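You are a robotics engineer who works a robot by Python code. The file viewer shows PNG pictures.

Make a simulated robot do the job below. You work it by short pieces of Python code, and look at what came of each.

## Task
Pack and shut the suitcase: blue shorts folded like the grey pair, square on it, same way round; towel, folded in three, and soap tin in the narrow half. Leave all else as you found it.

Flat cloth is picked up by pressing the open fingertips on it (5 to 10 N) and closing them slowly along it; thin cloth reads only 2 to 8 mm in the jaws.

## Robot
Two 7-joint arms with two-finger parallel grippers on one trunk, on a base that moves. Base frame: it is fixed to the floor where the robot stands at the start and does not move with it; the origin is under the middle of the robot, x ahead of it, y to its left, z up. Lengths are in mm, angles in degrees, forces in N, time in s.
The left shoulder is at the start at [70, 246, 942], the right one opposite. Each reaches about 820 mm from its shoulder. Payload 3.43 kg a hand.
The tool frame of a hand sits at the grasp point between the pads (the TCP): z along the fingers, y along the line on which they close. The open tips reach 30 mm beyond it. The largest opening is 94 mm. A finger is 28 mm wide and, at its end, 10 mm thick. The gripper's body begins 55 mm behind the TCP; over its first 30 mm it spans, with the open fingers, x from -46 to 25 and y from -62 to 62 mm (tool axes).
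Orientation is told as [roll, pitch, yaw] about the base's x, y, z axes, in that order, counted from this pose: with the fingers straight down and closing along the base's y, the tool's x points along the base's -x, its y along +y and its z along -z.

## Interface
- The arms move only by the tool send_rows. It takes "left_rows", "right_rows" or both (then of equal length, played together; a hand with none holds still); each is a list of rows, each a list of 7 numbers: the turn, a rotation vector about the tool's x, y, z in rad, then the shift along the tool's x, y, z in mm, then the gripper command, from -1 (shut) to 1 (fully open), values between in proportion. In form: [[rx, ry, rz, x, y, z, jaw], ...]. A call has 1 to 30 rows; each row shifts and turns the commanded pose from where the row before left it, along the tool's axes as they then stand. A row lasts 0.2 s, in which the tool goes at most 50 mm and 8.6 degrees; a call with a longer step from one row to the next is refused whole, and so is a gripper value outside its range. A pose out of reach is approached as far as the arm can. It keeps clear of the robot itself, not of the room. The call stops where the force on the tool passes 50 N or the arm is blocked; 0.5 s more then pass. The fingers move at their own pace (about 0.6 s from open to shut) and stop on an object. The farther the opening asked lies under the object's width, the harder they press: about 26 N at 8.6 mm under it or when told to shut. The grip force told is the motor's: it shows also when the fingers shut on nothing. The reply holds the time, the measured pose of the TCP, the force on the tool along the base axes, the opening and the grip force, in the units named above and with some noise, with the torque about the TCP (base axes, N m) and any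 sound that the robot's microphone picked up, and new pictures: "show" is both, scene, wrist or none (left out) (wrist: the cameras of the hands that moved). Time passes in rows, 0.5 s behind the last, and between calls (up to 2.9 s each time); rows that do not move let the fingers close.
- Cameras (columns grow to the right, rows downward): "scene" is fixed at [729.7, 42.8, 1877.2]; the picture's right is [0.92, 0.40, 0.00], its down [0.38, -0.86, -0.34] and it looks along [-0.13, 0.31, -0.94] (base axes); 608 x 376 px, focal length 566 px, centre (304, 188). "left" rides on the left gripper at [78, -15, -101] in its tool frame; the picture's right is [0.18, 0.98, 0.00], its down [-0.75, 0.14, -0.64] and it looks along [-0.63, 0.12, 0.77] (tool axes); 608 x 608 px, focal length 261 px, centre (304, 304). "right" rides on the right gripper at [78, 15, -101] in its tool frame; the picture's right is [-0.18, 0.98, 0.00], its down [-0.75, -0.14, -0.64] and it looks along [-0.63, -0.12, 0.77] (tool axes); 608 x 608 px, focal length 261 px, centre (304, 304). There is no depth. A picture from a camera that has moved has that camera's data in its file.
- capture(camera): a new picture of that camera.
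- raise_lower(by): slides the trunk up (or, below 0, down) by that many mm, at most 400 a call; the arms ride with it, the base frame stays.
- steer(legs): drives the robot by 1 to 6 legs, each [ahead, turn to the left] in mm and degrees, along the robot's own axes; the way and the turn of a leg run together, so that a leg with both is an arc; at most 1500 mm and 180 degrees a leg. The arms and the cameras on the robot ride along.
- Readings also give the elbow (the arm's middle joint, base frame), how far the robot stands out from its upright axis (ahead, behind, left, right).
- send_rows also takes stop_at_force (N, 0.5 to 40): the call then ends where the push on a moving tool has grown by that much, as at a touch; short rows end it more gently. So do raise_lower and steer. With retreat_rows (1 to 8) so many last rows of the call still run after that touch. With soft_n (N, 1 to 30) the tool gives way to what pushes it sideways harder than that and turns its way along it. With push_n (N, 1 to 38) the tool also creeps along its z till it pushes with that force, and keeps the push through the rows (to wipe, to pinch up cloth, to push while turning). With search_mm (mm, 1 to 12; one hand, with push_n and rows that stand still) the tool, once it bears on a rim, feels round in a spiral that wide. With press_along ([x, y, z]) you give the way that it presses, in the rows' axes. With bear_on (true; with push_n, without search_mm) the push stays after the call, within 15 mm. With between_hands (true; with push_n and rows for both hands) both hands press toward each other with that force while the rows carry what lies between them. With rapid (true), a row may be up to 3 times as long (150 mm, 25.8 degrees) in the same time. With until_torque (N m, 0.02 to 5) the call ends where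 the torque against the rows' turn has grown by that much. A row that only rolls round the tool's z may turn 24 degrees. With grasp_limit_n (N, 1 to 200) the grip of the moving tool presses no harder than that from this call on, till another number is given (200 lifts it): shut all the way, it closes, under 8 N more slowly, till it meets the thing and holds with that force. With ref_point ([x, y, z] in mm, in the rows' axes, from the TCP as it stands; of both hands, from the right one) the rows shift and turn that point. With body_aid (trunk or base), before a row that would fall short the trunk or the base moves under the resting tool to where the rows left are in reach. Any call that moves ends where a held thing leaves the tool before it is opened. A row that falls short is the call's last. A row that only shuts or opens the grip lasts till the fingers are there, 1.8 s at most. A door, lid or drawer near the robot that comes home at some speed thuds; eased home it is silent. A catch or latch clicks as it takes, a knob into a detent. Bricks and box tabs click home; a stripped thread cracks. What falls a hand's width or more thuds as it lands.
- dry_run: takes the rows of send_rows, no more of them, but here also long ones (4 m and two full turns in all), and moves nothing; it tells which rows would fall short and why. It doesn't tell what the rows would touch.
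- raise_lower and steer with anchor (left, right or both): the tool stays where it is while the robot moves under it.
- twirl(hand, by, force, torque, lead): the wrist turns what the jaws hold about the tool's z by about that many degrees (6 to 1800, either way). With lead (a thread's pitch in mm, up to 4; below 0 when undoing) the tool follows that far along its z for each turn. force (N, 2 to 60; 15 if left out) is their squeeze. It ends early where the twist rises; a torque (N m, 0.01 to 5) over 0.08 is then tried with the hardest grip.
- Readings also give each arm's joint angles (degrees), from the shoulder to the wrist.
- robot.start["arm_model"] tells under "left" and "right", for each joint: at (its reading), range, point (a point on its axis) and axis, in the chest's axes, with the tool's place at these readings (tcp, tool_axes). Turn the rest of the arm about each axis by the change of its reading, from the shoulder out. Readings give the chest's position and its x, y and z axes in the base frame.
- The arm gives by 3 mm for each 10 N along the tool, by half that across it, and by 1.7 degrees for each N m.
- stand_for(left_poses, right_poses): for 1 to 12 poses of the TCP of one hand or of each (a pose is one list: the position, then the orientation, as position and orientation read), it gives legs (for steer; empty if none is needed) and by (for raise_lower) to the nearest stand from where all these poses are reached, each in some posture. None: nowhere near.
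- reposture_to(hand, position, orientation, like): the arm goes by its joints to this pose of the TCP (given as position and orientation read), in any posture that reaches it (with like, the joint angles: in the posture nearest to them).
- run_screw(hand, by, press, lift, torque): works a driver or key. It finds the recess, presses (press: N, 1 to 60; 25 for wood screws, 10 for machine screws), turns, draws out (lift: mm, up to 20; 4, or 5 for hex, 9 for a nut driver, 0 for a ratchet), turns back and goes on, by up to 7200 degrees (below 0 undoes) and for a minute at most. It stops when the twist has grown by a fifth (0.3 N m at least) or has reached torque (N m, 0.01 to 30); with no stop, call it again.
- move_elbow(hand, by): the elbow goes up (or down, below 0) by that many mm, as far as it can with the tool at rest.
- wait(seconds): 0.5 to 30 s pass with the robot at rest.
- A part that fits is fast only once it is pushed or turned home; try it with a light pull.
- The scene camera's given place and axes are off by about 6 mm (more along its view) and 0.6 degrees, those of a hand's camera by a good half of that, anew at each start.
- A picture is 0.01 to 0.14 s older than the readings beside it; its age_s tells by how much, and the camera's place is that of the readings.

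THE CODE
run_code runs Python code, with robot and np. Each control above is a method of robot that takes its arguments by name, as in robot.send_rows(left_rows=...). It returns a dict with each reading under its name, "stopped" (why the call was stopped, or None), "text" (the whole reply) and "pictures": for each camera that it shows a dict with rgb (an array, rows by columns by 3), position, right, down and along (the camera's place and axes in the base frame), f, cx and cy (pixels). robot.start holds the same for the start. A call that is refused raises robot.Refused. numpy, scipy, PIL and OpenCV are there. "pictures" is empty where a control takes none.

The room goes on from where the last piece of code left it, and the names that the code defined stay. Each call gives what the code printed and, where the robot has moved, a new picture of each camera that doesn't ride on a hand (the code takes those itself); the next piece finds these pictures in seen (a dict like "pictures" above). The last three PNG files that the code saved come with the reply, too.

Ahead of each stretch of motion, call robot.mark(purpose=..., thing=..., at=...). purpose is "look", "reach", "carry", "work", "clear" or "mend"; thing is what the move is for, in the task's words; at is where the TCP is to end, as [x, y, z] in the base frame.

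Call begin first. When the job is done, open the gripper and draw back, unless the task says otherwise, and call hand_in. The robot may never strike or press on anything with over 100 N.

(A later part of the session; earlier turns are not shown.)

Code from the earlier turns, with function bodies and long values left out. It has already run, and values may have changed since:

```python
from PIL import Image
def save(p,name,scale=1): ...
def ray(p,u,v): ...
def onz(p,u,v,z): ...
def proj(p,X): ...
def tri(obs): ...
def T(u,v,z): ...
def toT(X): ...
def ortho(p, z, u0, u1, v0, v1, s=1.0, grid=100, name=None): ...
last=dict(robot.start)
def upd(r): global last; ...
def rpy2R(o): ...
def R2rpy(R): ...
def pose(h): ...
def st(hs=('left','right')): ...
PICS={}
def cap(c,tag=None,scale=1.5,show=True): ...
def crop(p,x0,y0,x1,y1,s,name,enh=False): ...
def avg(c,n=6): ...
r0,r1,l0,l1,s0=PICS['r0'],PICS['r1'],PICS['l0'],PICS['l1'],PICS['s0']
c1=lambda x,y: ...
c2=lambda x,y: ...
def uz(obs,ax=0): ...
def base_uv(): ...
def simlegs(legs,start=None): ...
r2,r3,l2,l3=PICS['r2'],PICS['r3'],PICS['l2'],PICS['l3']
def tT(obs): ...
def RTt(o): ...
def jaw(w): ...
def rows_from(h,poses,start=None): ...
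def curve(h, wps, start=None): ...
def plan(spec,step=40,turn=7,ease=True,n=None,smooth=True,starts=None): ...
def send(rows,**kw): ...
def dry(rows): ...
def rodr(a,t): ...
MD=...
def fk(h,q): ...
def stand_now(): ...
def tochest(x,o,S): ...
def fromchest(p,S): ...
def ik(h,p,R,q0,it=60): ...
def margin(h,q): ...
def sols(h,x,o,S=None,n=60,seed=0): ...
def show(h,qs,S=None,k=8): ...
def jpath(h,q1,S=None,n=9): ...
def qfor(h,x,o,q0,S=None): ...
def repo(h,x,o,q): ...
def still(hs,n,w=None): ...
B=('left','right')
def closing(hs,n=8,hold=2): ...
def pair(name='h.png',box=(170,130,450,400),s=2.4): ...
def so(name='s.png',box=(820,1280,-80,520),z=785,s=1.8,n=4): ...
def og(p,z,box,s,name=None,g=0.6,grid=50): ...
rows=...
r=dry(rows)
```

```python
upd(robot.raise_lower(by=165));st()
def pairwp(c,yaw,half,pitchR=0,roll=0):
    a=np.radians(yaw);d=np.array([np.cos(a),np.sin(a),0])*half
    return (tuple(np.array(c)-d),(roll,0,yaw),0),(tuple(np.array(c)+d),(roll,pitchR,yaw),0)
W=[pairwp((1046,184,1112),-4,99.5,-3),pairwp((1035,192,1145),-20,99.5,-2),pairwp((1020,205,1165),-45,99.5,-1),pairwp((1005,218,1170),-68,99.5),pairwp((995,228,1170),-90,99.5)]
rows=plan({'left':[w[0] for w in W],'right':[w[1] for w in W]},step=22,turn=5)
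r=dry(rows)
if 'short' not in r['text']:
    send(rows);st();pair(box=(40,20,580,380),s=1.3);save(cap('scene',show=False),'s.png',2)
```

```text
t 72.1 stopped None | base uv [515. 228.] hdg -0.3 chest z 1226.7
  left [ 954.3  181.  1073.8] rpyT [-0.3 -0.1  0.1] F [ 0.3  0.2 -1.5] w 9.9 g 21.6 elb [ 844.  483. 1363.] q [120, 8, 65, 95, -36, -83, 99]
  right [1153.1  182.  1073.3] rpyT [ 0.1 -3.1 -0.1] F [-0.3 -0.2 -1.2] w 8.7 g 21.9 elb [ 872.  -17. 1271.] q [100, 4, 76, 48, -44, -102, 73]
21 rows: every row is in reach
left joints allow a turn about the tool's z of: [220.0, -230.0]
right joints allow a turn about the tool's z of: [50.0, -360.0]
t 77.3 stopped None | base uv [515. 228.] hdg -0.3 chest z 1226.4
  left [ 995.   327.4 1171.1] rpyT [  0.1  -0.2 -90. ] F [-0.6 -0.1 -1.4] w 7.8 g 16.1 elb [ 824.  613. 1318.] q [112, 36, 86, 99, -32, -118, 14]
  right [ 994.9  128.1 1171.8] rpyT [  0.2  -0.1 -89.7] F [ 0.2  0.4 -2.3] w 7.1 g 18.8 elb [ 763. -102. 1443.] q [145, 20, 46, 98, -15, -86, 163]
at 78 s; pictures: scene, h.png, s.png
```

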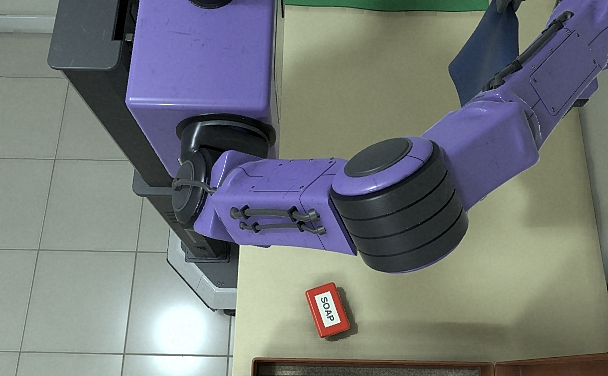

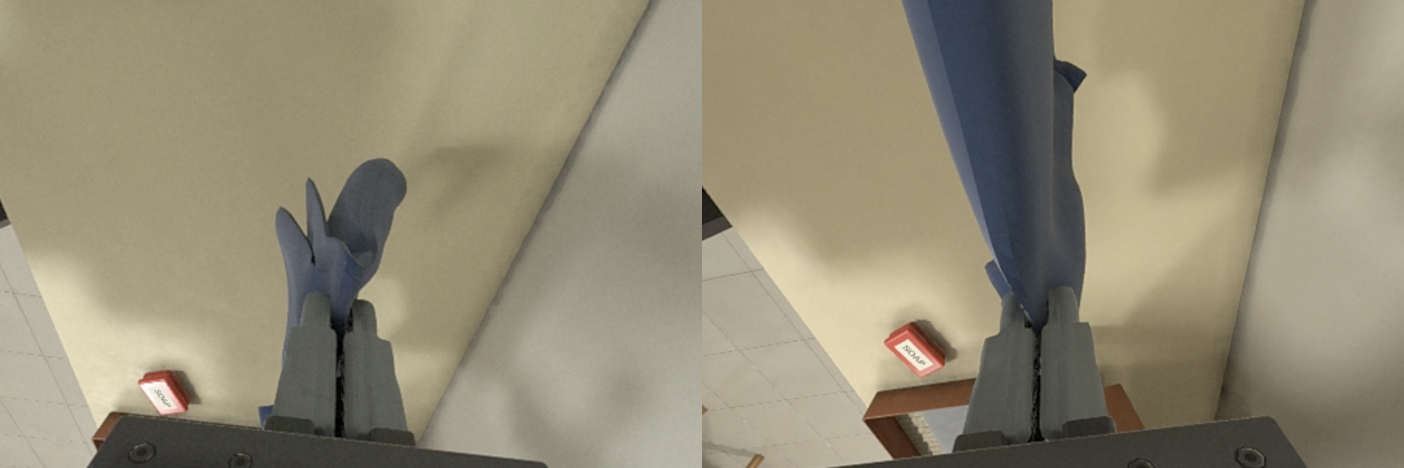

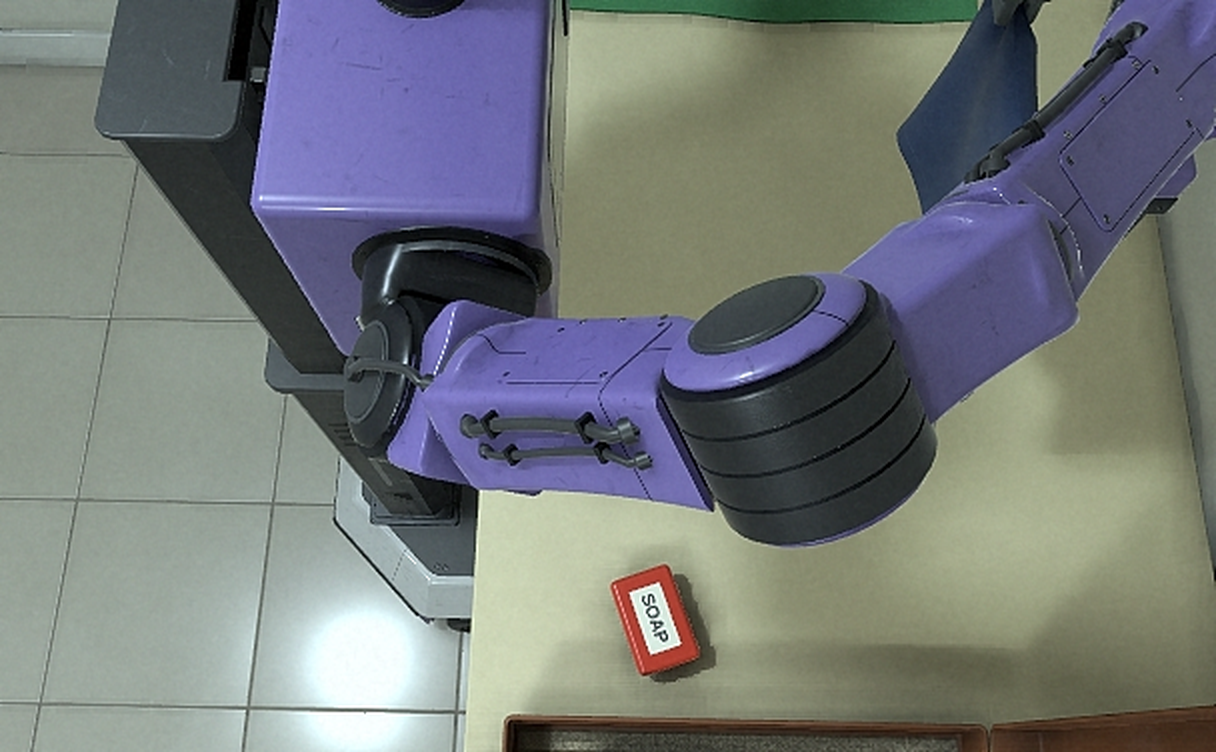

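```python
def track(h,path,S,q0=None,verbose=True):
    q=np.array(q0 if q0 is not None else last[h+'_joint angles'],float);m=MD[h]
    for x,o in path:
        p,R=tochest(x,o,S)
        for k in range(6):   # drift toward mid-range in the null space
            pp,RR,pts,axs=fk(h,q);J=np.vstack([np.cross(axs,pp-pts).T/300,axs.T])
            n=np.linalg.svd(J)[2][-1];mid=m['rng'].mean(1);hw=(m['rng'][:,1]-m['rng'][:,0])/2
            g=-(((q-mid)/hw)**7/hw)@n
            q,ok=ik(h,p,R,q+n*np.clip(g*600,-4,4))
        if verbose: print('  ',h,np.round(x).tolist(),ok,q.round().astype(int).tolist(),'m',margin(h,q).min().round(),'elb',fromchest(fk(h,q)[2][3],S).round())
    return q
print(rpy2R((0,0,-90))[:,2].round(2),rpy2R((30,0,-90))[:,2].round(2))
for S in [(345,-340,0,1226)]:
    for h,v in (('left',-266),('right',-465)):
        track(h,[((825,v,1171),(0,0,-90)),((945,v,1095),(0,0,-90)),((810,v,965),(10,0,-90)),((680,v,842),(30,0,-90))],S)
print(simlegs([[-200,45],[-150,45],[-425,0],[100,-89.7]]))
```

```text
[ 0.  0. -1.] [ 0.5   0.   -0.87]
   left [825, -266, 1171] True [112, 30, 85, 95, -32, -116, 14] m 48.0 elb [ 662.   25. 1324.]
   left [945, -266, 1095] True [99, 17, 86, 64, -45, -113, -5] m 40.0 elb [ 698.  -39. 1267.]
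   left [810, -266, 965] True [91, 34, 77, 110, -77, -90, 15] m 34.0 elb [ 671.   45. 1223.]
   left [680, -266, 842] True [75, 30, 57, 129, -126, -97, 57] m 15.0 elb [ 665.   30. 1143.]
   right [825, -465, 1171] True [147, 23, 42, 100, -15, -85, 159] m 13.0 elb [ 582. -681. 1445.]
   right [945, -465, 1095] True [125, 12, 40, 70, -16, -84, 148] m 24.0 elb [ 664. -627. 1372.]
   right [810, -465, 965] True [137, 7, 25, 115, -49, -33, 163] m 9.0 elb [ 632. -609. 1419.]
   right [680, -465, 842] True [117, -14, 21, 134, 13, 59, 67] m 9.0 elb [ 676. -508. 1327.]
(array([ 340., -342.]), np.float64(-0.0))
at 78 s; pictures: none, as the robot has not moved
```

```python
def best_on_null(h,x,o,S,q0):
    p,R=tochest(x,o,S);q,ok=ik(h,p,R,q0)
    if not ok: return None,-99
    def score(q): return min(margin(h,q).min(),abs(q[5])-25,q[3]-30)
    best=(score(q),q)
    for sg in (1,-1):
        qq=q.copy();pn=None
        for k in range(22):
            pp,RR,pts,axs=fk(h,qq);J=np.vstack([np.cross(axs,pp-pts).T/300,axs.T]);n=np.linalg.svd(J)[2][-1]
            n=n*(sg*np.sign(n[2]) if pn is None else np.sign(n@pn));pn=n
            qq,ok=ik(h,p,R,qq+n*7)
            if not ok or np.sign(qq[5])!=np.sign(q0[5]): break
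            if score(qq)>best[0]: best=(score(qq),qq.copy())
    return best[1],best[0]
for S in [(345,-340,0,1226),(350,-270,0,1226),(330,-250,-10,1226),(350,-220,-15,1226),(330,-300,-15,1226),(350,-280,-25,1226),(330,-250,-10,1150),(330,-300,-15,1150)]:
    out=[]
    for h,v,q0 in (('left',-266,[100,30,80,95,-50,-100,14]),('right',-465,[120,20,50,100,-40,-80,150])):
        for x,o in [((945,v,1095),(0,0,-90)),((810,v,965),(10,0,-90)),((680,v,842),(28,0,-90))]:
            q,s=best_on_null(h,x,o,S,np.array(q0,float));out.append(round(s))
    print(S,out,None if q is None else q.round())
```

```text
(345, -340, 0, 1226) [34, 34, 16, 29, 7, 2] [121. -21.  20. 133.  14.  51.  78.]
(350, -270, 0, 1226) [25, 41, 24, 36, 9, 2] [119. -21.   7. 138.  -6.  56.  90.]
(330, -250, -10, 1226) [33, 38, 23, 19, 18, 8] [  -2.   43.  139.  130. -143.  -91.  162.]
(350, -220, -15, 1226) [43, 33, 23, 18, 21, 12] [   2.   48.  135.  130. -141.  -86.  159.]
(330, -300, -15, 1226) [48, 26, 13, -3, 19, 2] [122. -21.  21. 124.  13.  40.  69.]
(350, -280, -25, 1226) [49, 15, 8, -99, 22, 18] [   8.   26.  126.  121. -145.  -96.  154.]
(330, -250, -10, 1150) [27, 36, 14, 11, 25, 3] [141. -20.  14. 139.  -7.  33.  95.]
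(330, -300, -15, 1150) [44, 24, 3, -99, 25, 3] [141. -20.  27. 133.  19.  29.  73.]
at 78 s; pictures: none, as the robot has not moved
```

```python
for S in [(350,-220,-15,1226),(350,-190,-20,1226),(330,-170,-15,1226),(360,-220,-22,1226),(320,-170,-10,1226),(350,-190,-20,1180),(370,-170,-28,1226)]:
    out=[];qq=[]
    for h,v,q0 in (('left',-266,[100,30,80,95,-50,-100,14]),('right',-465,[100,30,70,100,-60,-90,150])):
        for x,o in [((940,v,1090),(0,0,-90)),((810,v,965),(0,0,-90)),((680,v,842),(0,0,-90)),((680,v,842),(15,0,-90)),((680,v,842),(28,0,-90))]:
            q,s=best_on_null(h,x,o,S,np.array(q0,float));out.append(round(s));qq.append(q)
    print(S,out,[None if q is None else q.round().astype(int).tolist() for q in qq[7:]])
```

```text
(350, -220, -15, 1226) [45, 39, 28, 24, 23, 21, 32, 4, 10, 11] [[116, 15, 25, 117, -78, -33, 168], [8, 42, 137, 125, -121, -105, 161], [2, 47, 136, 130, -141, -86, 159]]
(350, -190, -20, 1226) [47, 38, 29, 25, 25, 7, 35, 13, 14, 17] [[112, 19, 30, 112, -75, -40, 159], [19, 45, 129, 121, -117, -99, 158], [12, 50, 129, 126, -136, -82, 155]]
(330, -170, -15, 1226) [28, 46, 40, 35, 33, 8, 37, 16, 15, 14] [[113, 28, 27, 112, -76, -41, 156], [19, 53, 131, 121, -114, -93, 157], [13, 58, 130, 126, -134, -76, 158]]
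(360, -220, -22, 1226) [57, 30, 22, 18, 18, 8, 31, 9, 14, 16] [[114, 8, 28, 112, -72, -34, 161], [13, 35, 132, 121, -121, -107, 158], [7, 41, 131, 126, -140, -88, 154]]
(320, -170, -10, 1226) [10, 38, 39, 38, 37, 16, 35, 13, 12, 10] [[114, 34, 24, 115, -79, -42, 159], [15, 59, 133, 123, -114, -89, 160], [8, 64, 134, 128, -135, -73, 162]]
(350, -190, -20, 1180) [45, 37, 24, 20, 19, 1, 36, 16, 10, 12] [[121, 20, 29, 117, -66, -41, 155], [18, 43, 135, 126, -109, -110, 162], [12, 50, 134, 132, -128, -91, 157]]
(370, -170, -28, 1226) [54, 30, 24, 22, 22, -99, 35, 19, 20, 21] [[108, 18, 35, 108, -73, -45, 153], [24, 40, 125, 118, -115, -99, 152], [19, 47, 123, 123, -133, -80, 149]]
at 78 s; pictures: none, as the robot has not moved
```

```python
legs=[[-200,45],[-150,45.3],[-277,0],[100,-108]];print(simlegs(legs))
r=upd(robot.steer(legs=legs));st()
cap('right','a',1.3);cap('left','b',1.3);
```

```text
(array([ 348., -207.]), np.float64(-18.0))
t 88.5 stopped None | base uv [ 349. -212.] hdg -17.6 chest z 1226.4
  left [ 838.  -256.1 1171.1] rpyT [-1.000e-01  0.000e+00 -1.076e+02] F [-0.1 -0.5 -1.4] w 6.5 g 12.9 elb [ 759.   67. 1320.] q [112, 36, 86, 99, -31, -118, 13]
  right [ 777.9 -446.1 1172.2] rpyT [  -0.2    0.  -107.6] F [-0.6  0.4 -1.4] w 5.3 g 26.3 elb [ 487. -594. 1443.] q [145, 20, 45, 97, -14, -86, 163]
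at 89 s; pictures: scene, a.png, b.png
```

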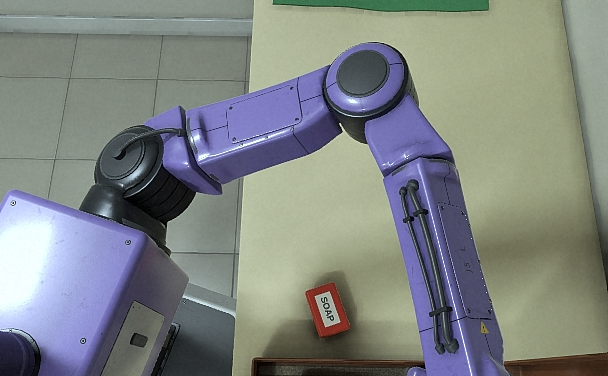

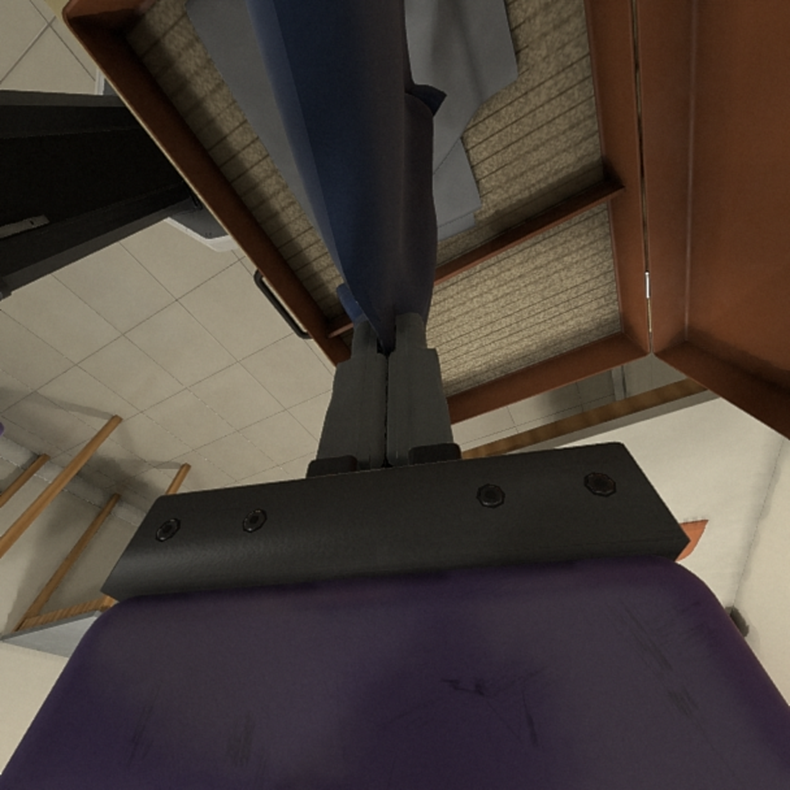

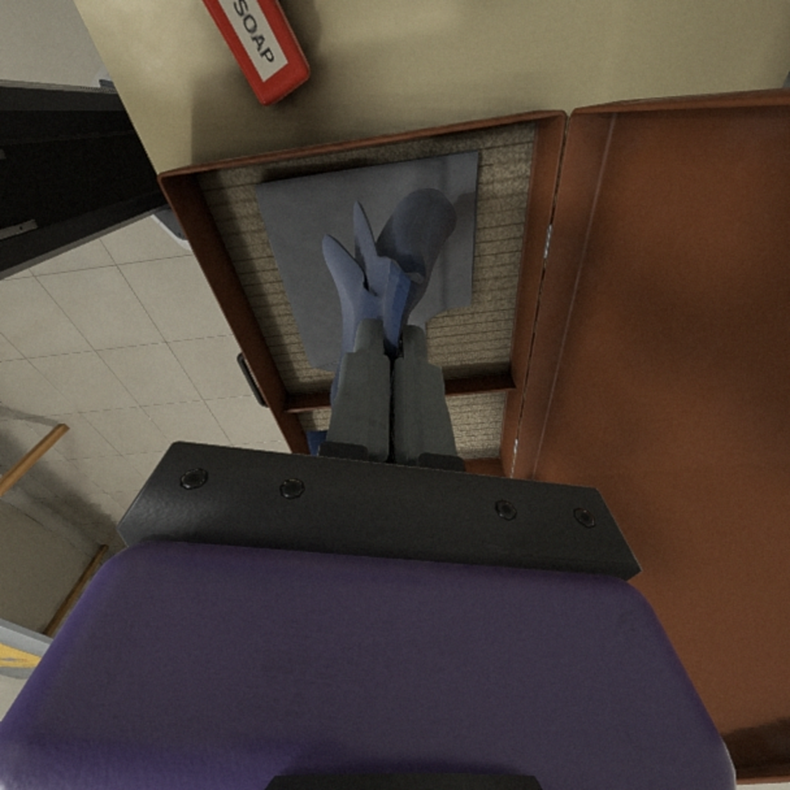

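```python
qr=avg('right',4);ql=avg('left',4);PICS['r5']=qr;PICS['l5']=ql
bx=(570,1060,-830,-150)
Image.fromarray(np.hstack([og(ql,800,bx,1.4,grid=50,g=.7),og(qr,790,bx,1.4,grid=50,g=.7)])).save('o1.png')
Image.fromarray(np.hstack([og(ql,855,bx,1.4,grid=50,g=.7),og(qr,855,bx,1.4,grid=50,g=.7)])).save('o2.png')
print('rim near-left',tT([(ql,160,174,1.3),(qr,64,6,1.3),(s0,252,358,1)]))
print('hinge left',tT([(ql,568,112,1.3),(r3,449,447,1.5),(s0,495,363,1)]))
print('hinge right',tT([(qr,652,354,1.3),(r3,48,507,1.5)]))
print('divider far top',tT([(qr,624,187,1.3),(ql,514,388,1.3),(r3,203,469,1.5),(r2,386,476,1.5),(r1,374,544,1.5)]))
print('divider near top',tT([(ql,286,410,1.3),(r2,237,112,1.5),(r1,142,101,1.5)]))
print('floor far right',tT([(qr,622,331,1.3),(r3,82,474,1.5)]))
```

```text
rim near-left ([603.5, -193.6, 862.8], [np.float64(3.8), np.float64(6.9), np.float64(2.3)])
hinge left ([1010.7, -196.0, 864.0], [np.float64(5.3), np.float64(0.1), np.float64(3.0)])
hinge right ([1006.7, -780.1, 864.0], [np.float64(1.9), np.float64(1.6)])
divider far top ([1004.1, -554.3, 831.4], [np.float64(3.0), np.float64(2.2), np.float64(0.6), np.float64(1.4), np.float64(0.5)])
divider near top ([599.8, -561.5, 822.6], [np.float64(0.6), np.float64(1.3), np.float64(2.1)])
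floor far right ([999.5, -772.7, 801.3], [np.float64(0.6), np.float64(0.6)])
at 92 s; pictures: o1.png, o2.png
```

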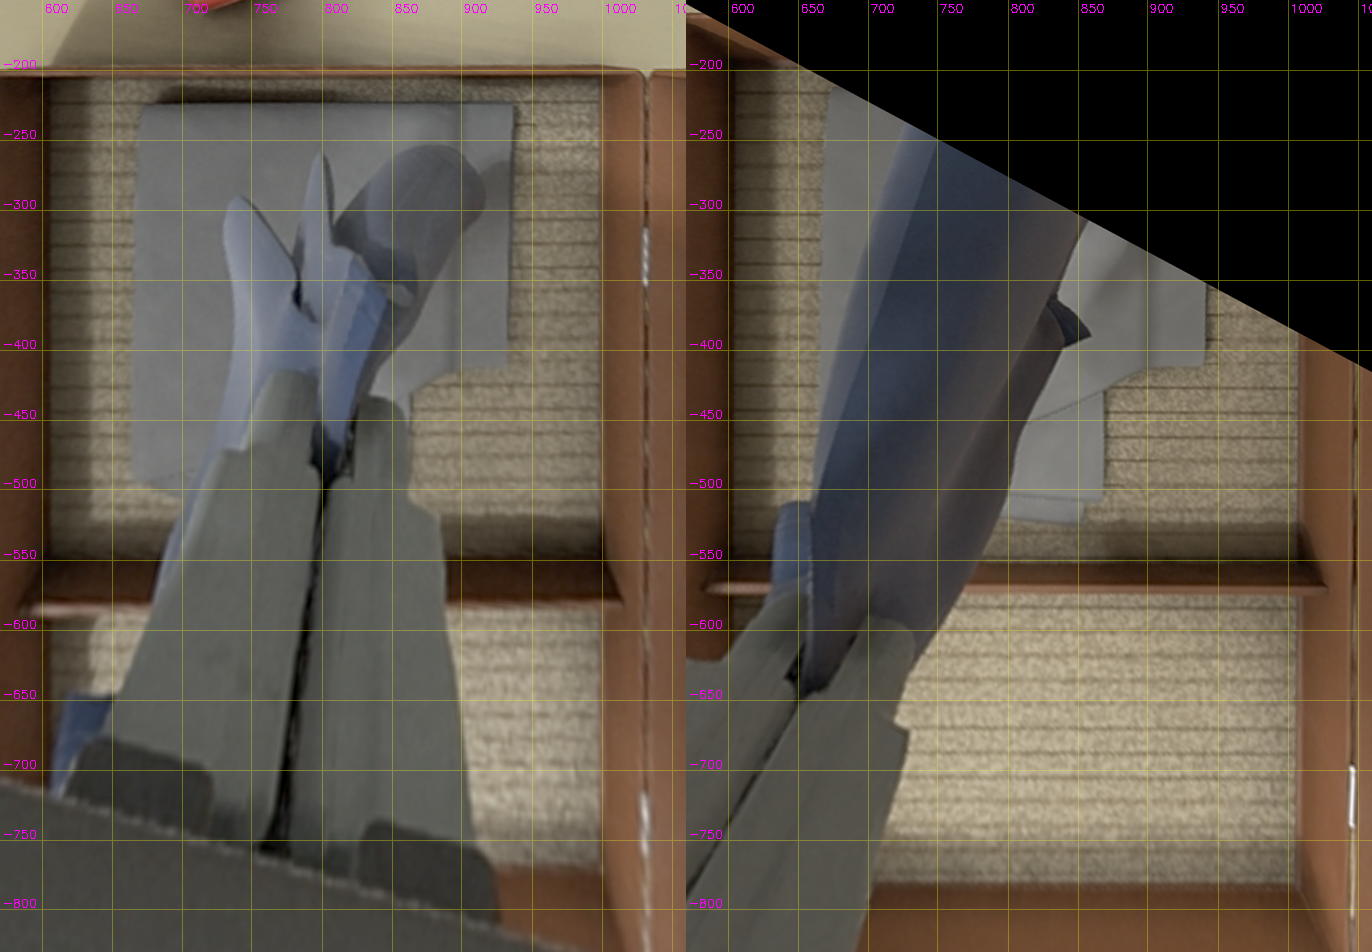

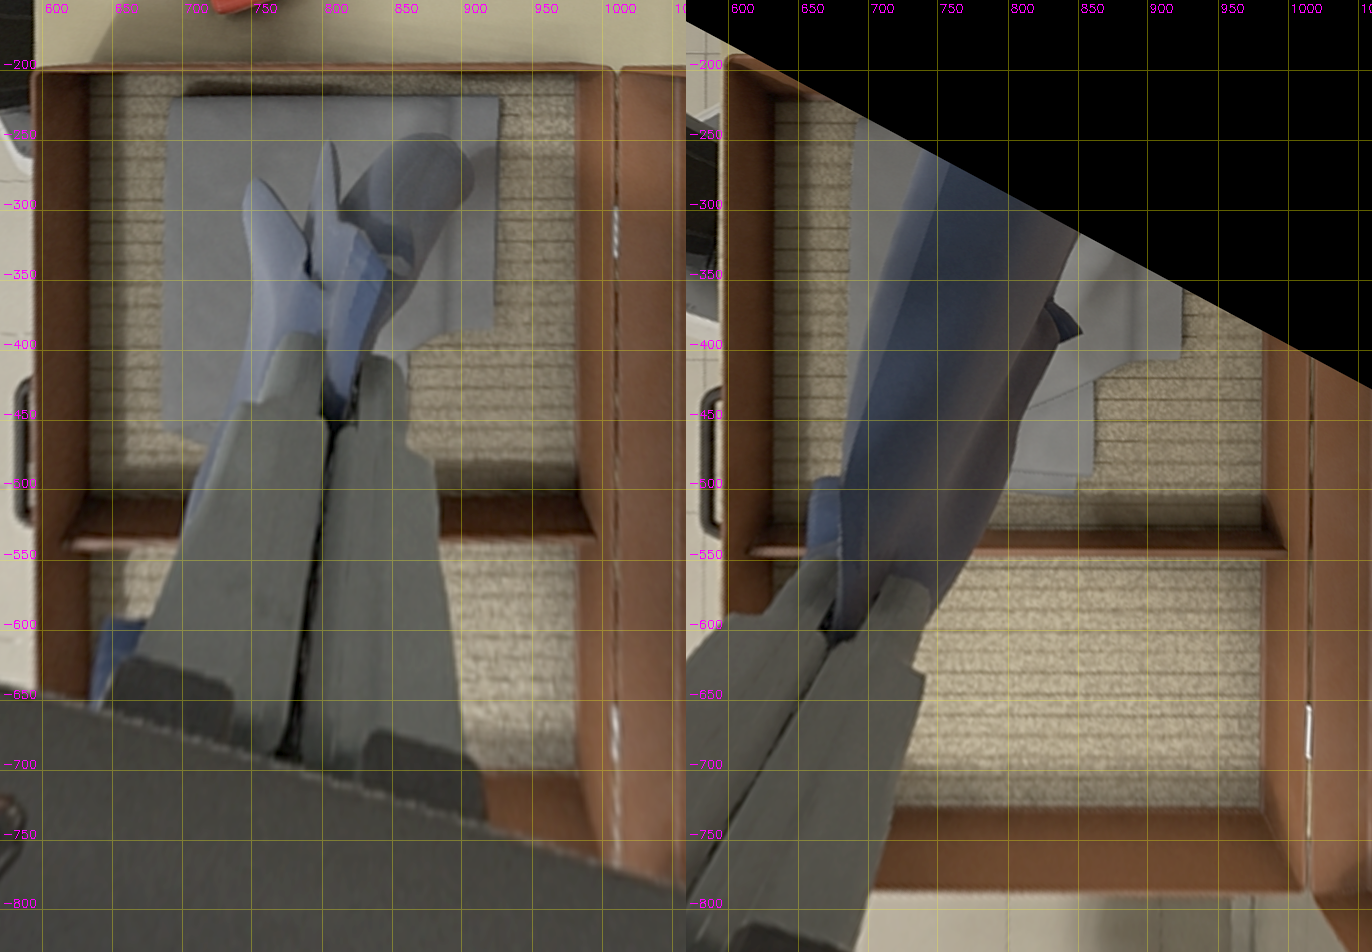

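```python
def lay(u,z,roll=0,vL=-260,half=199,du=0):
    return ((u,vL,z),(roll,0,-90),0),((u+du,vL-half,z),(roll,0,-90),0)
def two(W,**kw): return plan({'left':[w[0] for w in W],'right':[w[1] for w in W]},**kw)
a=np.radians(-99);mid=((893,-260,1150),(0,0,-99),0),((893+199*np.cos(a),-260+199*np.sin(a),1150),(0,0,-99),0)
rows=two([mid,lay(942,1100)],step=18,turn=4)
r=dry(rows)
if 'short' not in r['text']:
    send(rows);st();cap('right','a',1.3);cap('left','b',1.3)
```

```text
12 rows: every row is in reach
left joints allow a turn about the tool's z of: [210.0, -220.0]
right joints allow a turn about the tool's z of: [50.0, -330.0]
t 95.8 stopped None | base uv [ 349. -212.] hdg -17.6 chest z 1227.3
  left [ 941.1 -259.9 1100.9] rpyT [ -0.2   0.1 -89.9] F [-0.3 -0.2 -1.3] w 6.5 g 12.8 elb [ 776.   32. 1281.] q [102, 29, 82, 77, -43, -111, 12]
  right [ 941.7 -458.5 1099.7] rpyT [  0.1  -0.1 -90.1] F [-0.4 -0.2 -1.5] w 5.3 g 26.0 elb [ 612. -519. 1320.] q [113, -2, 46, 42, -12, -97, 133]
at 96 s; pictures: scene, a.png, b.png
```

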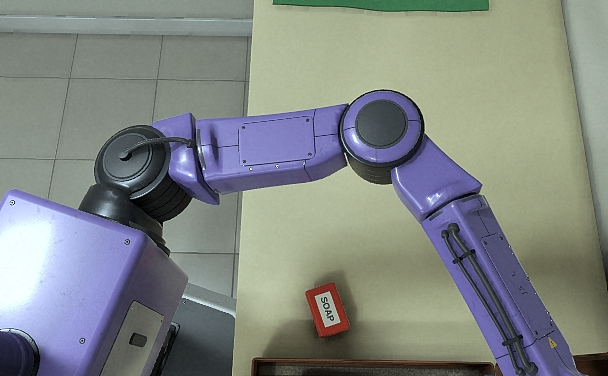

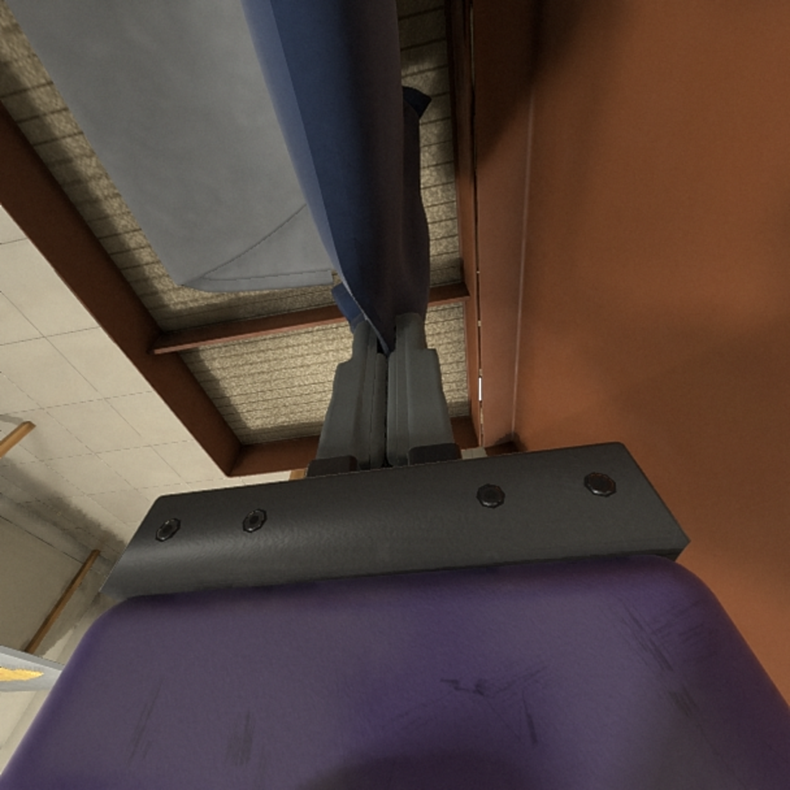

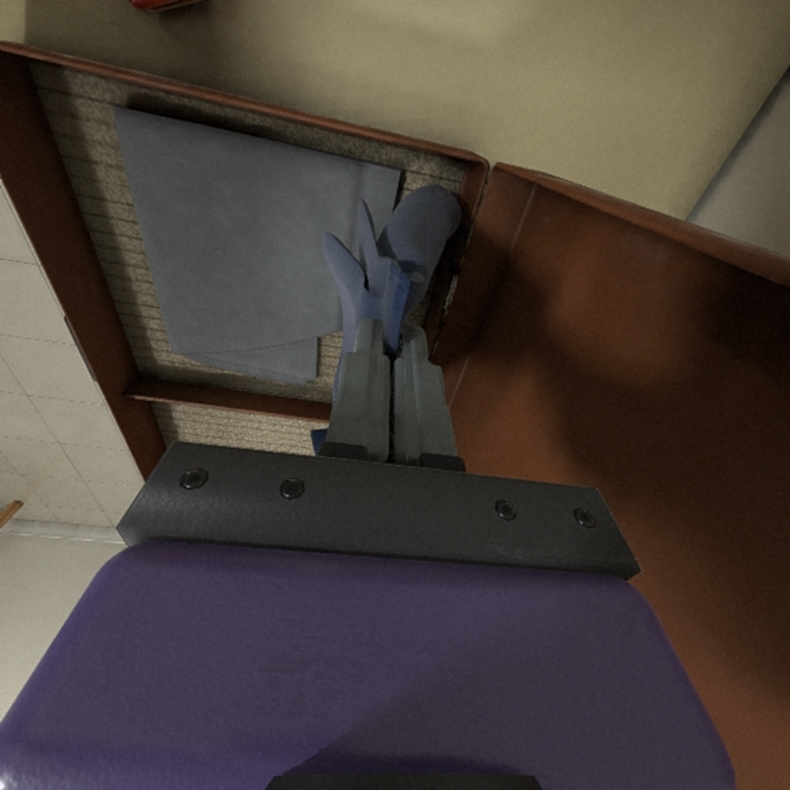

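```python
def layt(u,z,roll,**k):   # by the finger tips
    a=np.radians(roll);return lay(u-30*np.sin(a),z+30*np.cos(a),roll,**k)
W=[layt(933,1035,3),layt(916,996,10),layt(880,977,16),layt(862,966,18)]
rows=two(W,step=14,turn=4)
r=dry(rows)
if 'short' not in r['text']:
    send(rows);st();
    a=avg('right',3);b=avg('left',3);crop(a,100,0,480,380,2.4,'a.png',0.5);crop(b,100,40,480,380,2.6,'b.png',0.5)
```

```text
12 rows: every row is in reach
left joints allow a turn about the tool's z of: [200.0, -140.0]
right joints allow a turn about the tool's z of: [80.0, -330.0]
t 102.3 stopped None | base uv [ 349. -212.] hdg -17.6 chest z 1226.3
  left [ 853.5 -260.2  994. ] rpyT [ 17.9   0.  -90. ] F [ 0.1 -0.9 -0.2] w 6.2 g 13.2 elb [ 774.   66. 1251.] q [97, 36, 74, 111, -79, -93, 33]
  right [ 852.7 -459.5  995.1] rpyT [ 17.9   0.3 -89.8] F [ 0.7 -0.5 -0.4] w 5.3 g 25.8 elb [ 558. -572. 1388.] q [129, 10, 32, 98, -50, -38, 142]
at 102 s; pictures: scene, a.png, b.png
```

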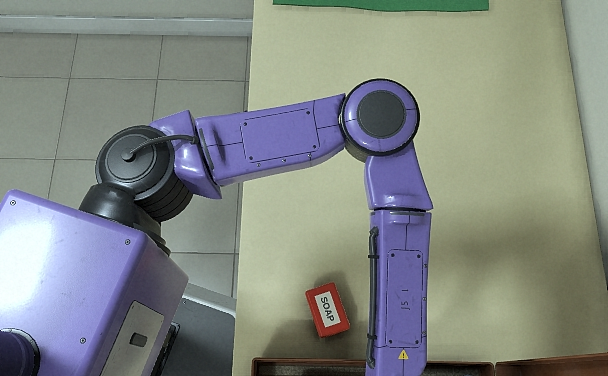

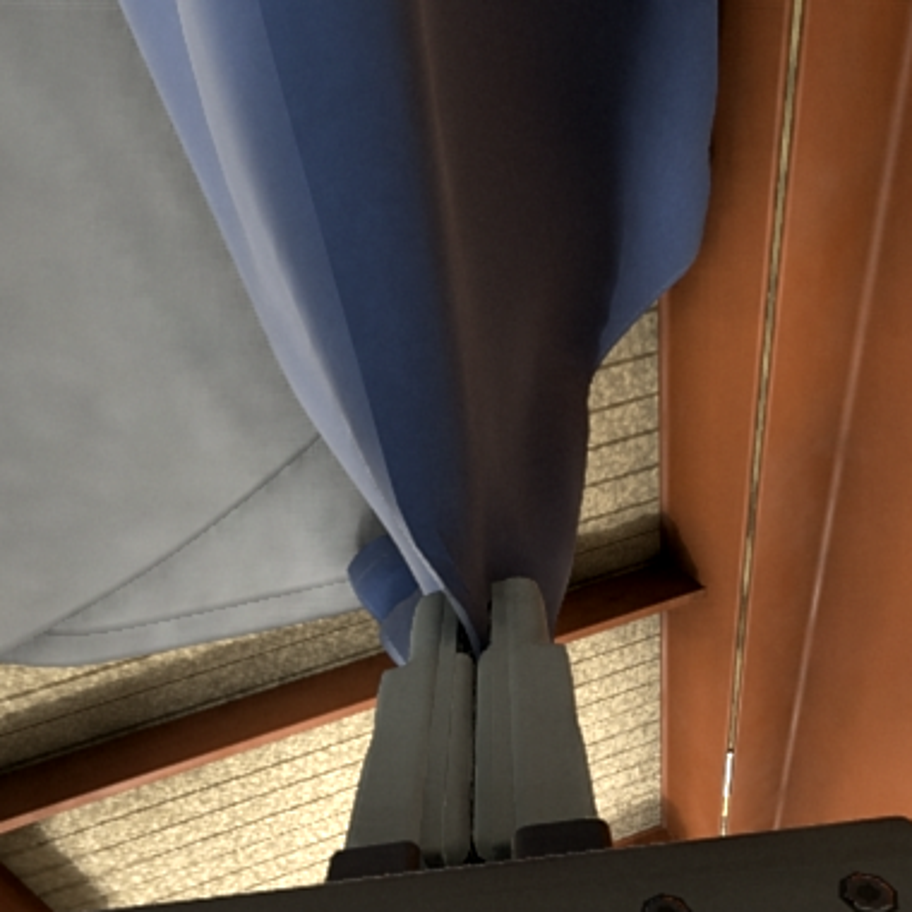

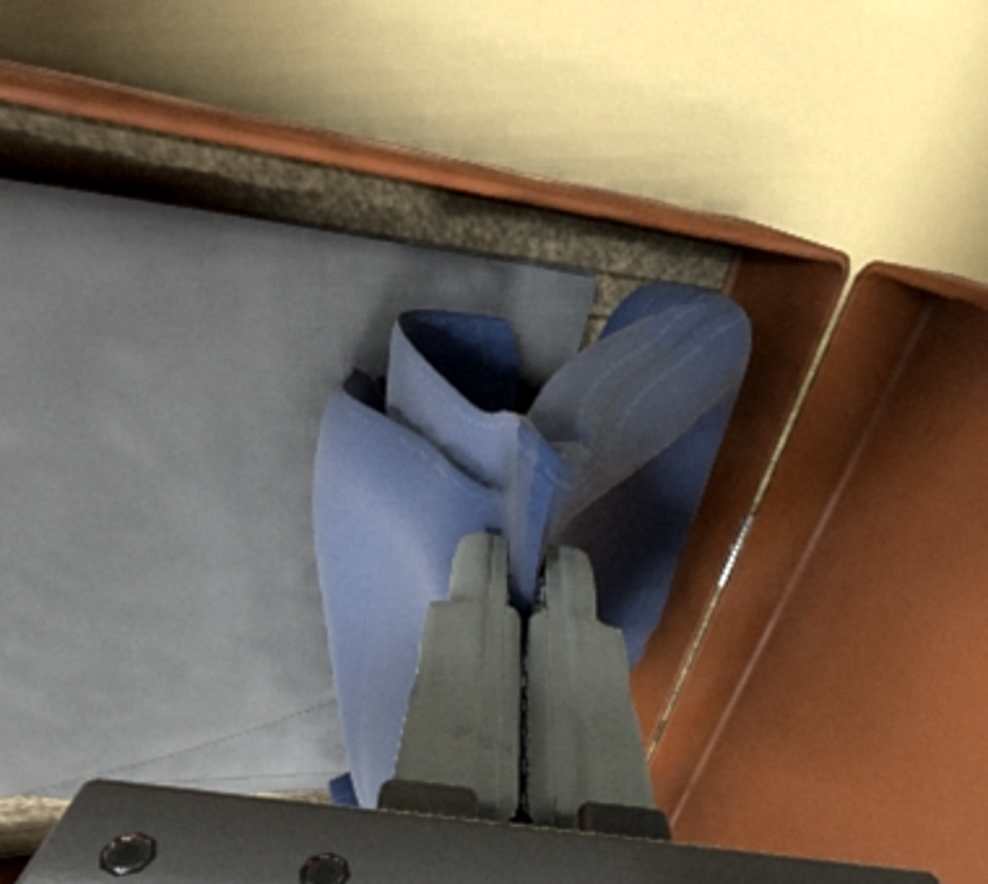

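```python
W=[layt(828,953,20),layt(770,893,24),layt(715,830,27),layt(690,815,28)]
r=dry(two(W,step=14,turn=4))
rows=two(W[:2],step=14,turn=4);r2_=dry(rows)
if 'short' not in r['text']:
    send(rows);st();
    a=avg('right',3);b=avg('left',3);crop(a,100,0,560,380,2.2,'a.png',0.5);crop(b,100,40,560,380,2.4,'b.png',0.5)
```

```text
19 rows: every row is in reach
10 rows: every row is in reach
left joints allow a turn about the tool's z of: [230.0, -110.0]
right joints allow a turn about the tool's z of: [270.0, -40.0]
t 106.1 stopped None | base uv [ 349. -212.] hdg -17.6 chest z 1227.3
  left [ 758.  -259.7  920.7] rpyT [ 24.1  -0.1 -90.1] F [-0.1 -1.4 -0.4] w 6.2 g 12.4 elb [ 780.   35. 1221.] q [91, 30, 64, 124, -97, -96, 59]
  right [ 757.8 -459.7  920.3] rpyT [ 23.9  -0.1 -90. ] F [ 1.1 -0.5  0.6] w 5.3 g 25.9 elb [ 567. -466. 1410.] q [136, -12, 14, 120, 6, 11, 80]
at 106 s; pictures: scene, a.png, b.png
```

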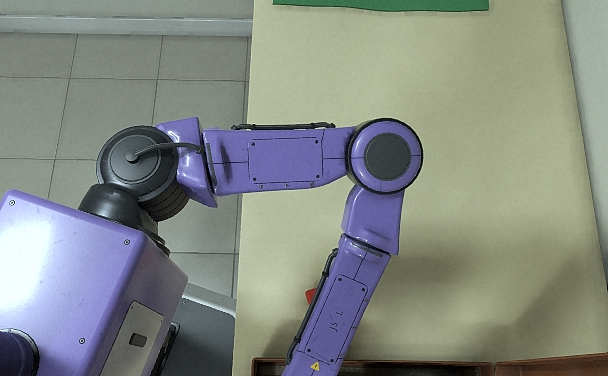

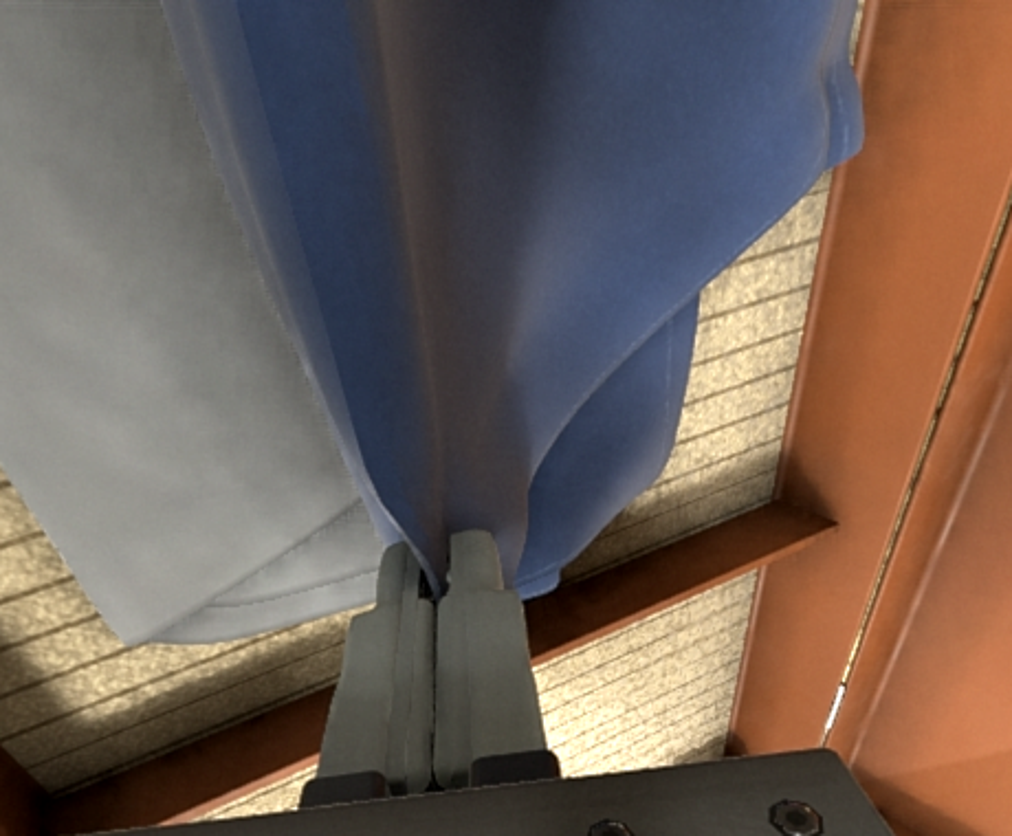

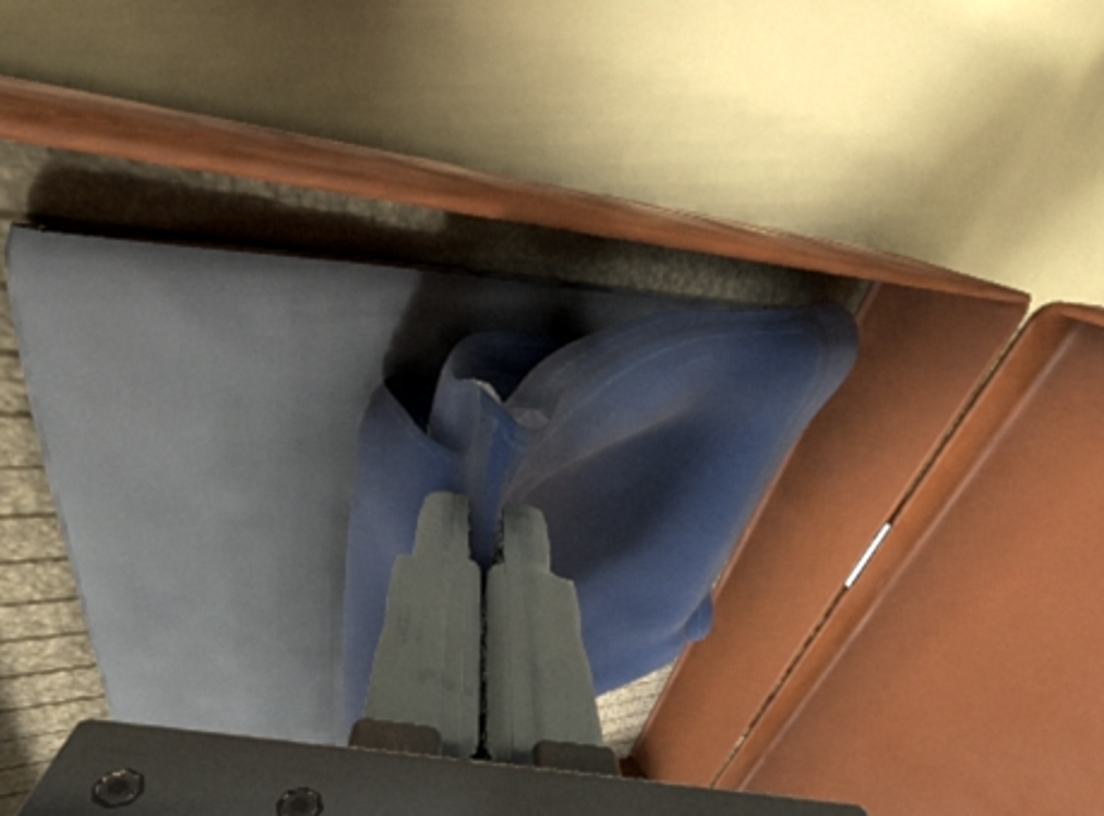

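```python
W=[layt(730,850,23),layt(708,830,21)]
rows=two(W,step=14,turn=4);r=dry(rows)
send(rows)
rows=two([layt(688,819,20)],step=6,turn=4);send(rows,stop_at_force=6);st()
a=avg('right',3);b=avg('left',3);save(a,'a.png',1.5);save(b,'b.png',1.5)
bx=(570,1060,-620,-150)
Image.fromarray(np.hstack([og(b,812,bx,1.4,grid=50,g=.7),og(a,808,bx,1.4,grid=50,g=.7)])).save('o1.png')
```

```text
8 rows: every row is in reach
left joints allow a turn about the tool's z of: [250.0, -110.0]
right joints allow a turn about the tool's z of: [270.0, -20.0]
left joints allow a turn about the tool's z of: [250.0, -110.0]
right joints allow a turn about the tool's z of: [270.0, -20.0]
t 110.9 stopped None | base uv [ 349. -212.] hdg -17.6 chest z 1226.5
  left [ 678.8 -260.1  848.2] rpyT [ 20.   -0.2 -90. ] F [ 2.  -0.4  3.3] w 6.8 g 14.3 elb [ 776.   -3. 1170.] q [82, 21, 59, 123, -104, -96, 71]
  right [ 679.  -458.8  848.2] rpyT [ 20.   -0.1 -90.1] F [ 2.8 -1.   2.3] w 5.3 g 26.0 elb [ 599. -476. 1362.] q [124, -13, 12, 126, 1, 26, 75]
at 111 s; pictures: scene, a.png, b.png, o1.png
```

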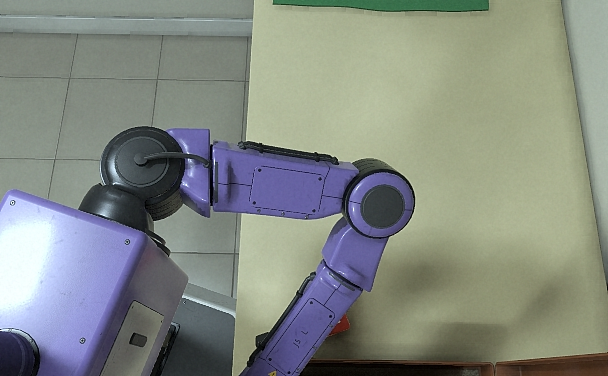

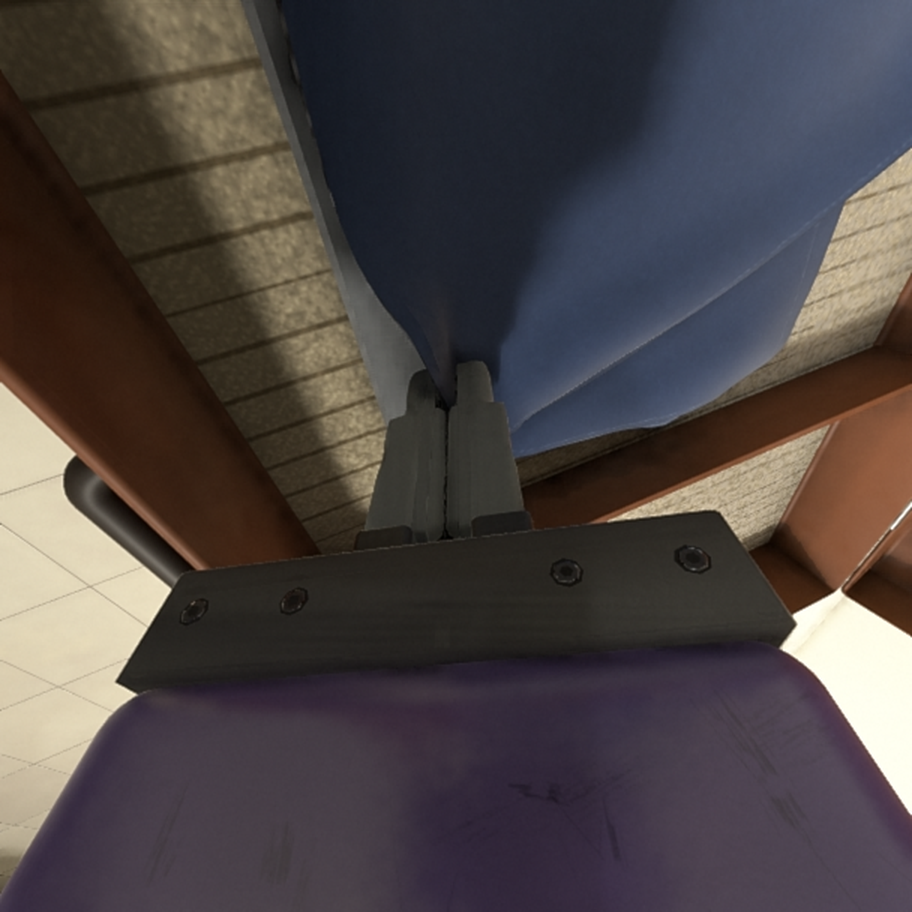

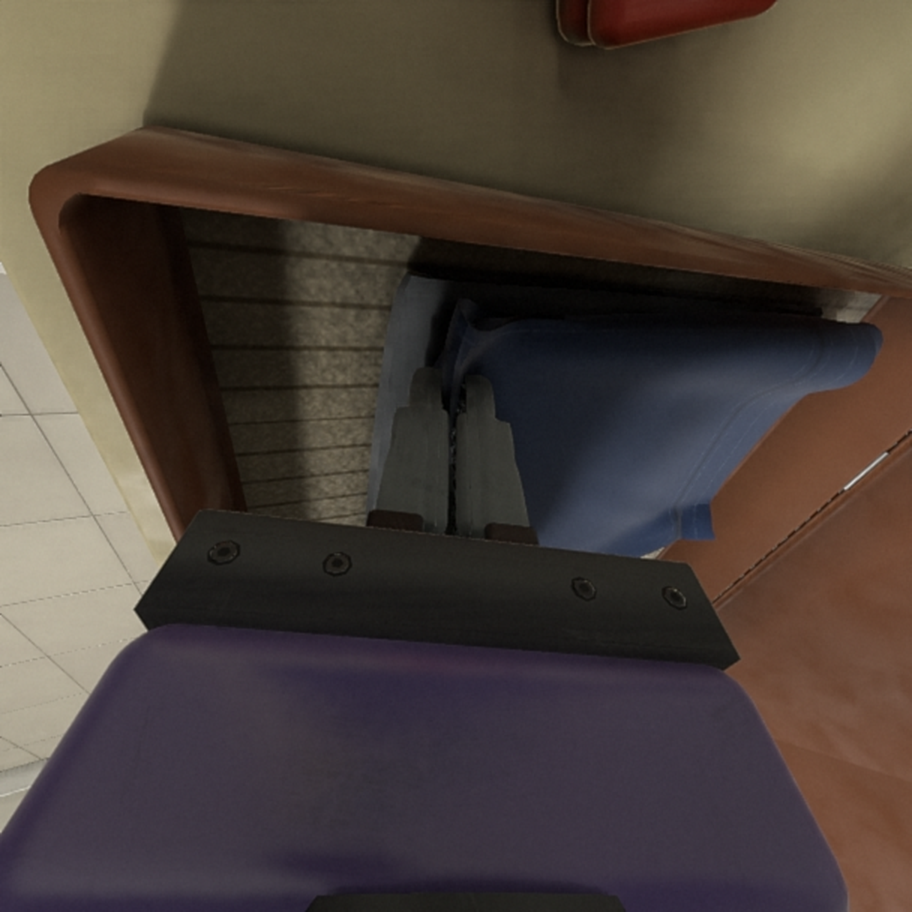

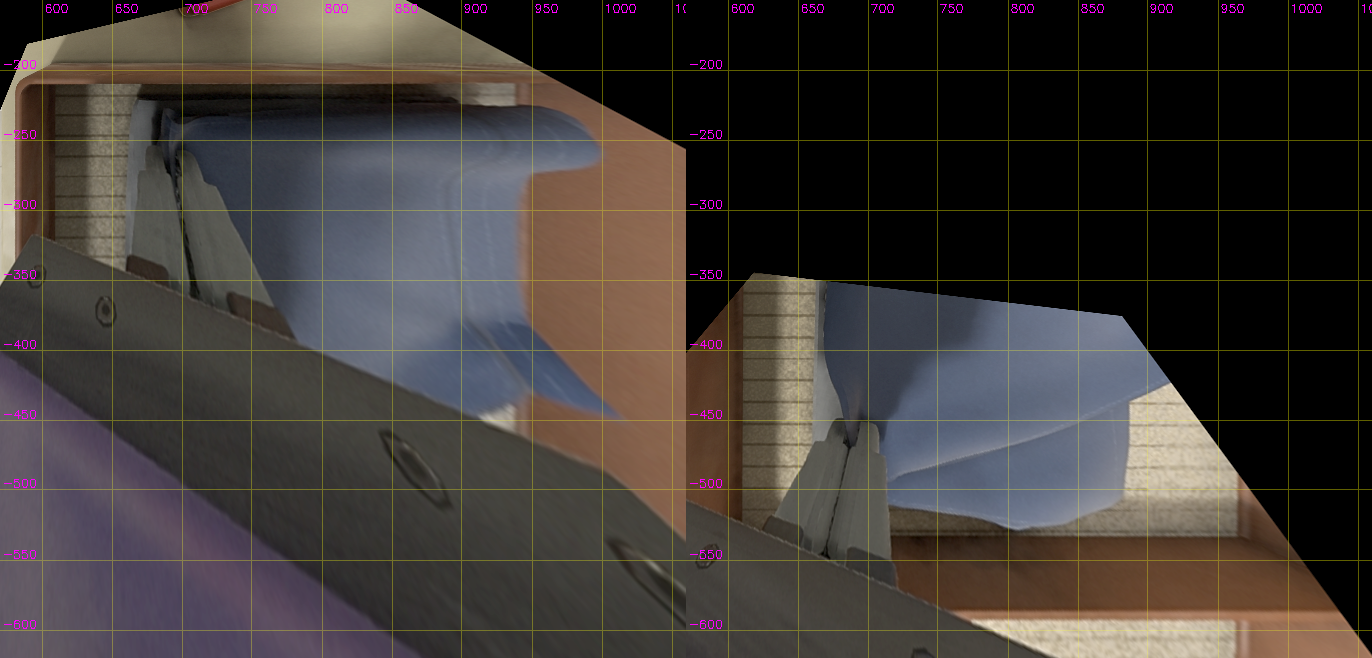

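```python
robot.mark(purpose='clear',thing='blue shorts',at=T(690,-459,1000).tolist())
rows=plan({'left':[((678,-260,851),None,28)],'right':[((678,-459,851),None,28)]},n=3,ease=False);send(rows)
rows=plan({'left':[((672,-260,885),(18,0,-90),32),((720,-262,960),(8,0,-70),60),((760,-265,1010),(0,0,-45),94)],'right':[((672,-459,885),(18,0,-90),32),((700,-480,970),(8,0,-70),60),((740,-510,1030),(0,0,-45),94)]},step=35)
r=dry(rows)
if 'short' not in r['text']:
    send(rows);st()
    a=avg('right',3);b=avg('left',3);save(a,'a.png',1.5);save(b,'b.png',1.5)
    Image.fromarray(np.hstack([og(b,812,bx,1.4,grid=50,g=.7),og(a,808,bx,1.4,grid=50,g=.7)])).save('o1.png')
```

```text
left joints allow a turn about the tool's z of: [250.0, -110.0]
right joints allow a turn about the tool's z of: [270.0, -20.0]
9 rows: every row is in reach
left joints allow a turn about the tool's z of: [290.0, -160.0]
right joints allow a turn about the tool's z of: [90.0, -290.0]
t 115.0 stopped None | base uv [ 349. -212.] hdg -17.6 chest z 1226.7
  left [ 760.8 -265.7 1009.3] rpyT [  0.    0.  -44.9] F [-0.3  0.3 -0.5] w 93.9 g 0.1 elb [ 774.   64. 1259.] q [99, 36, 77, 116, -58, -95, 81]
  right [ 740.6 -509.9 1029.5] rpyT [  0.    0.4 -45. ] F [-0.5  0.  -0.3] w 93.9 g 0.1 elb [ 506. -529. 1458.] q [148, 3, 15, 111, -4, -47, 63]
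at 115 s; pictures: scene, a.png, b.png, o1.png
```

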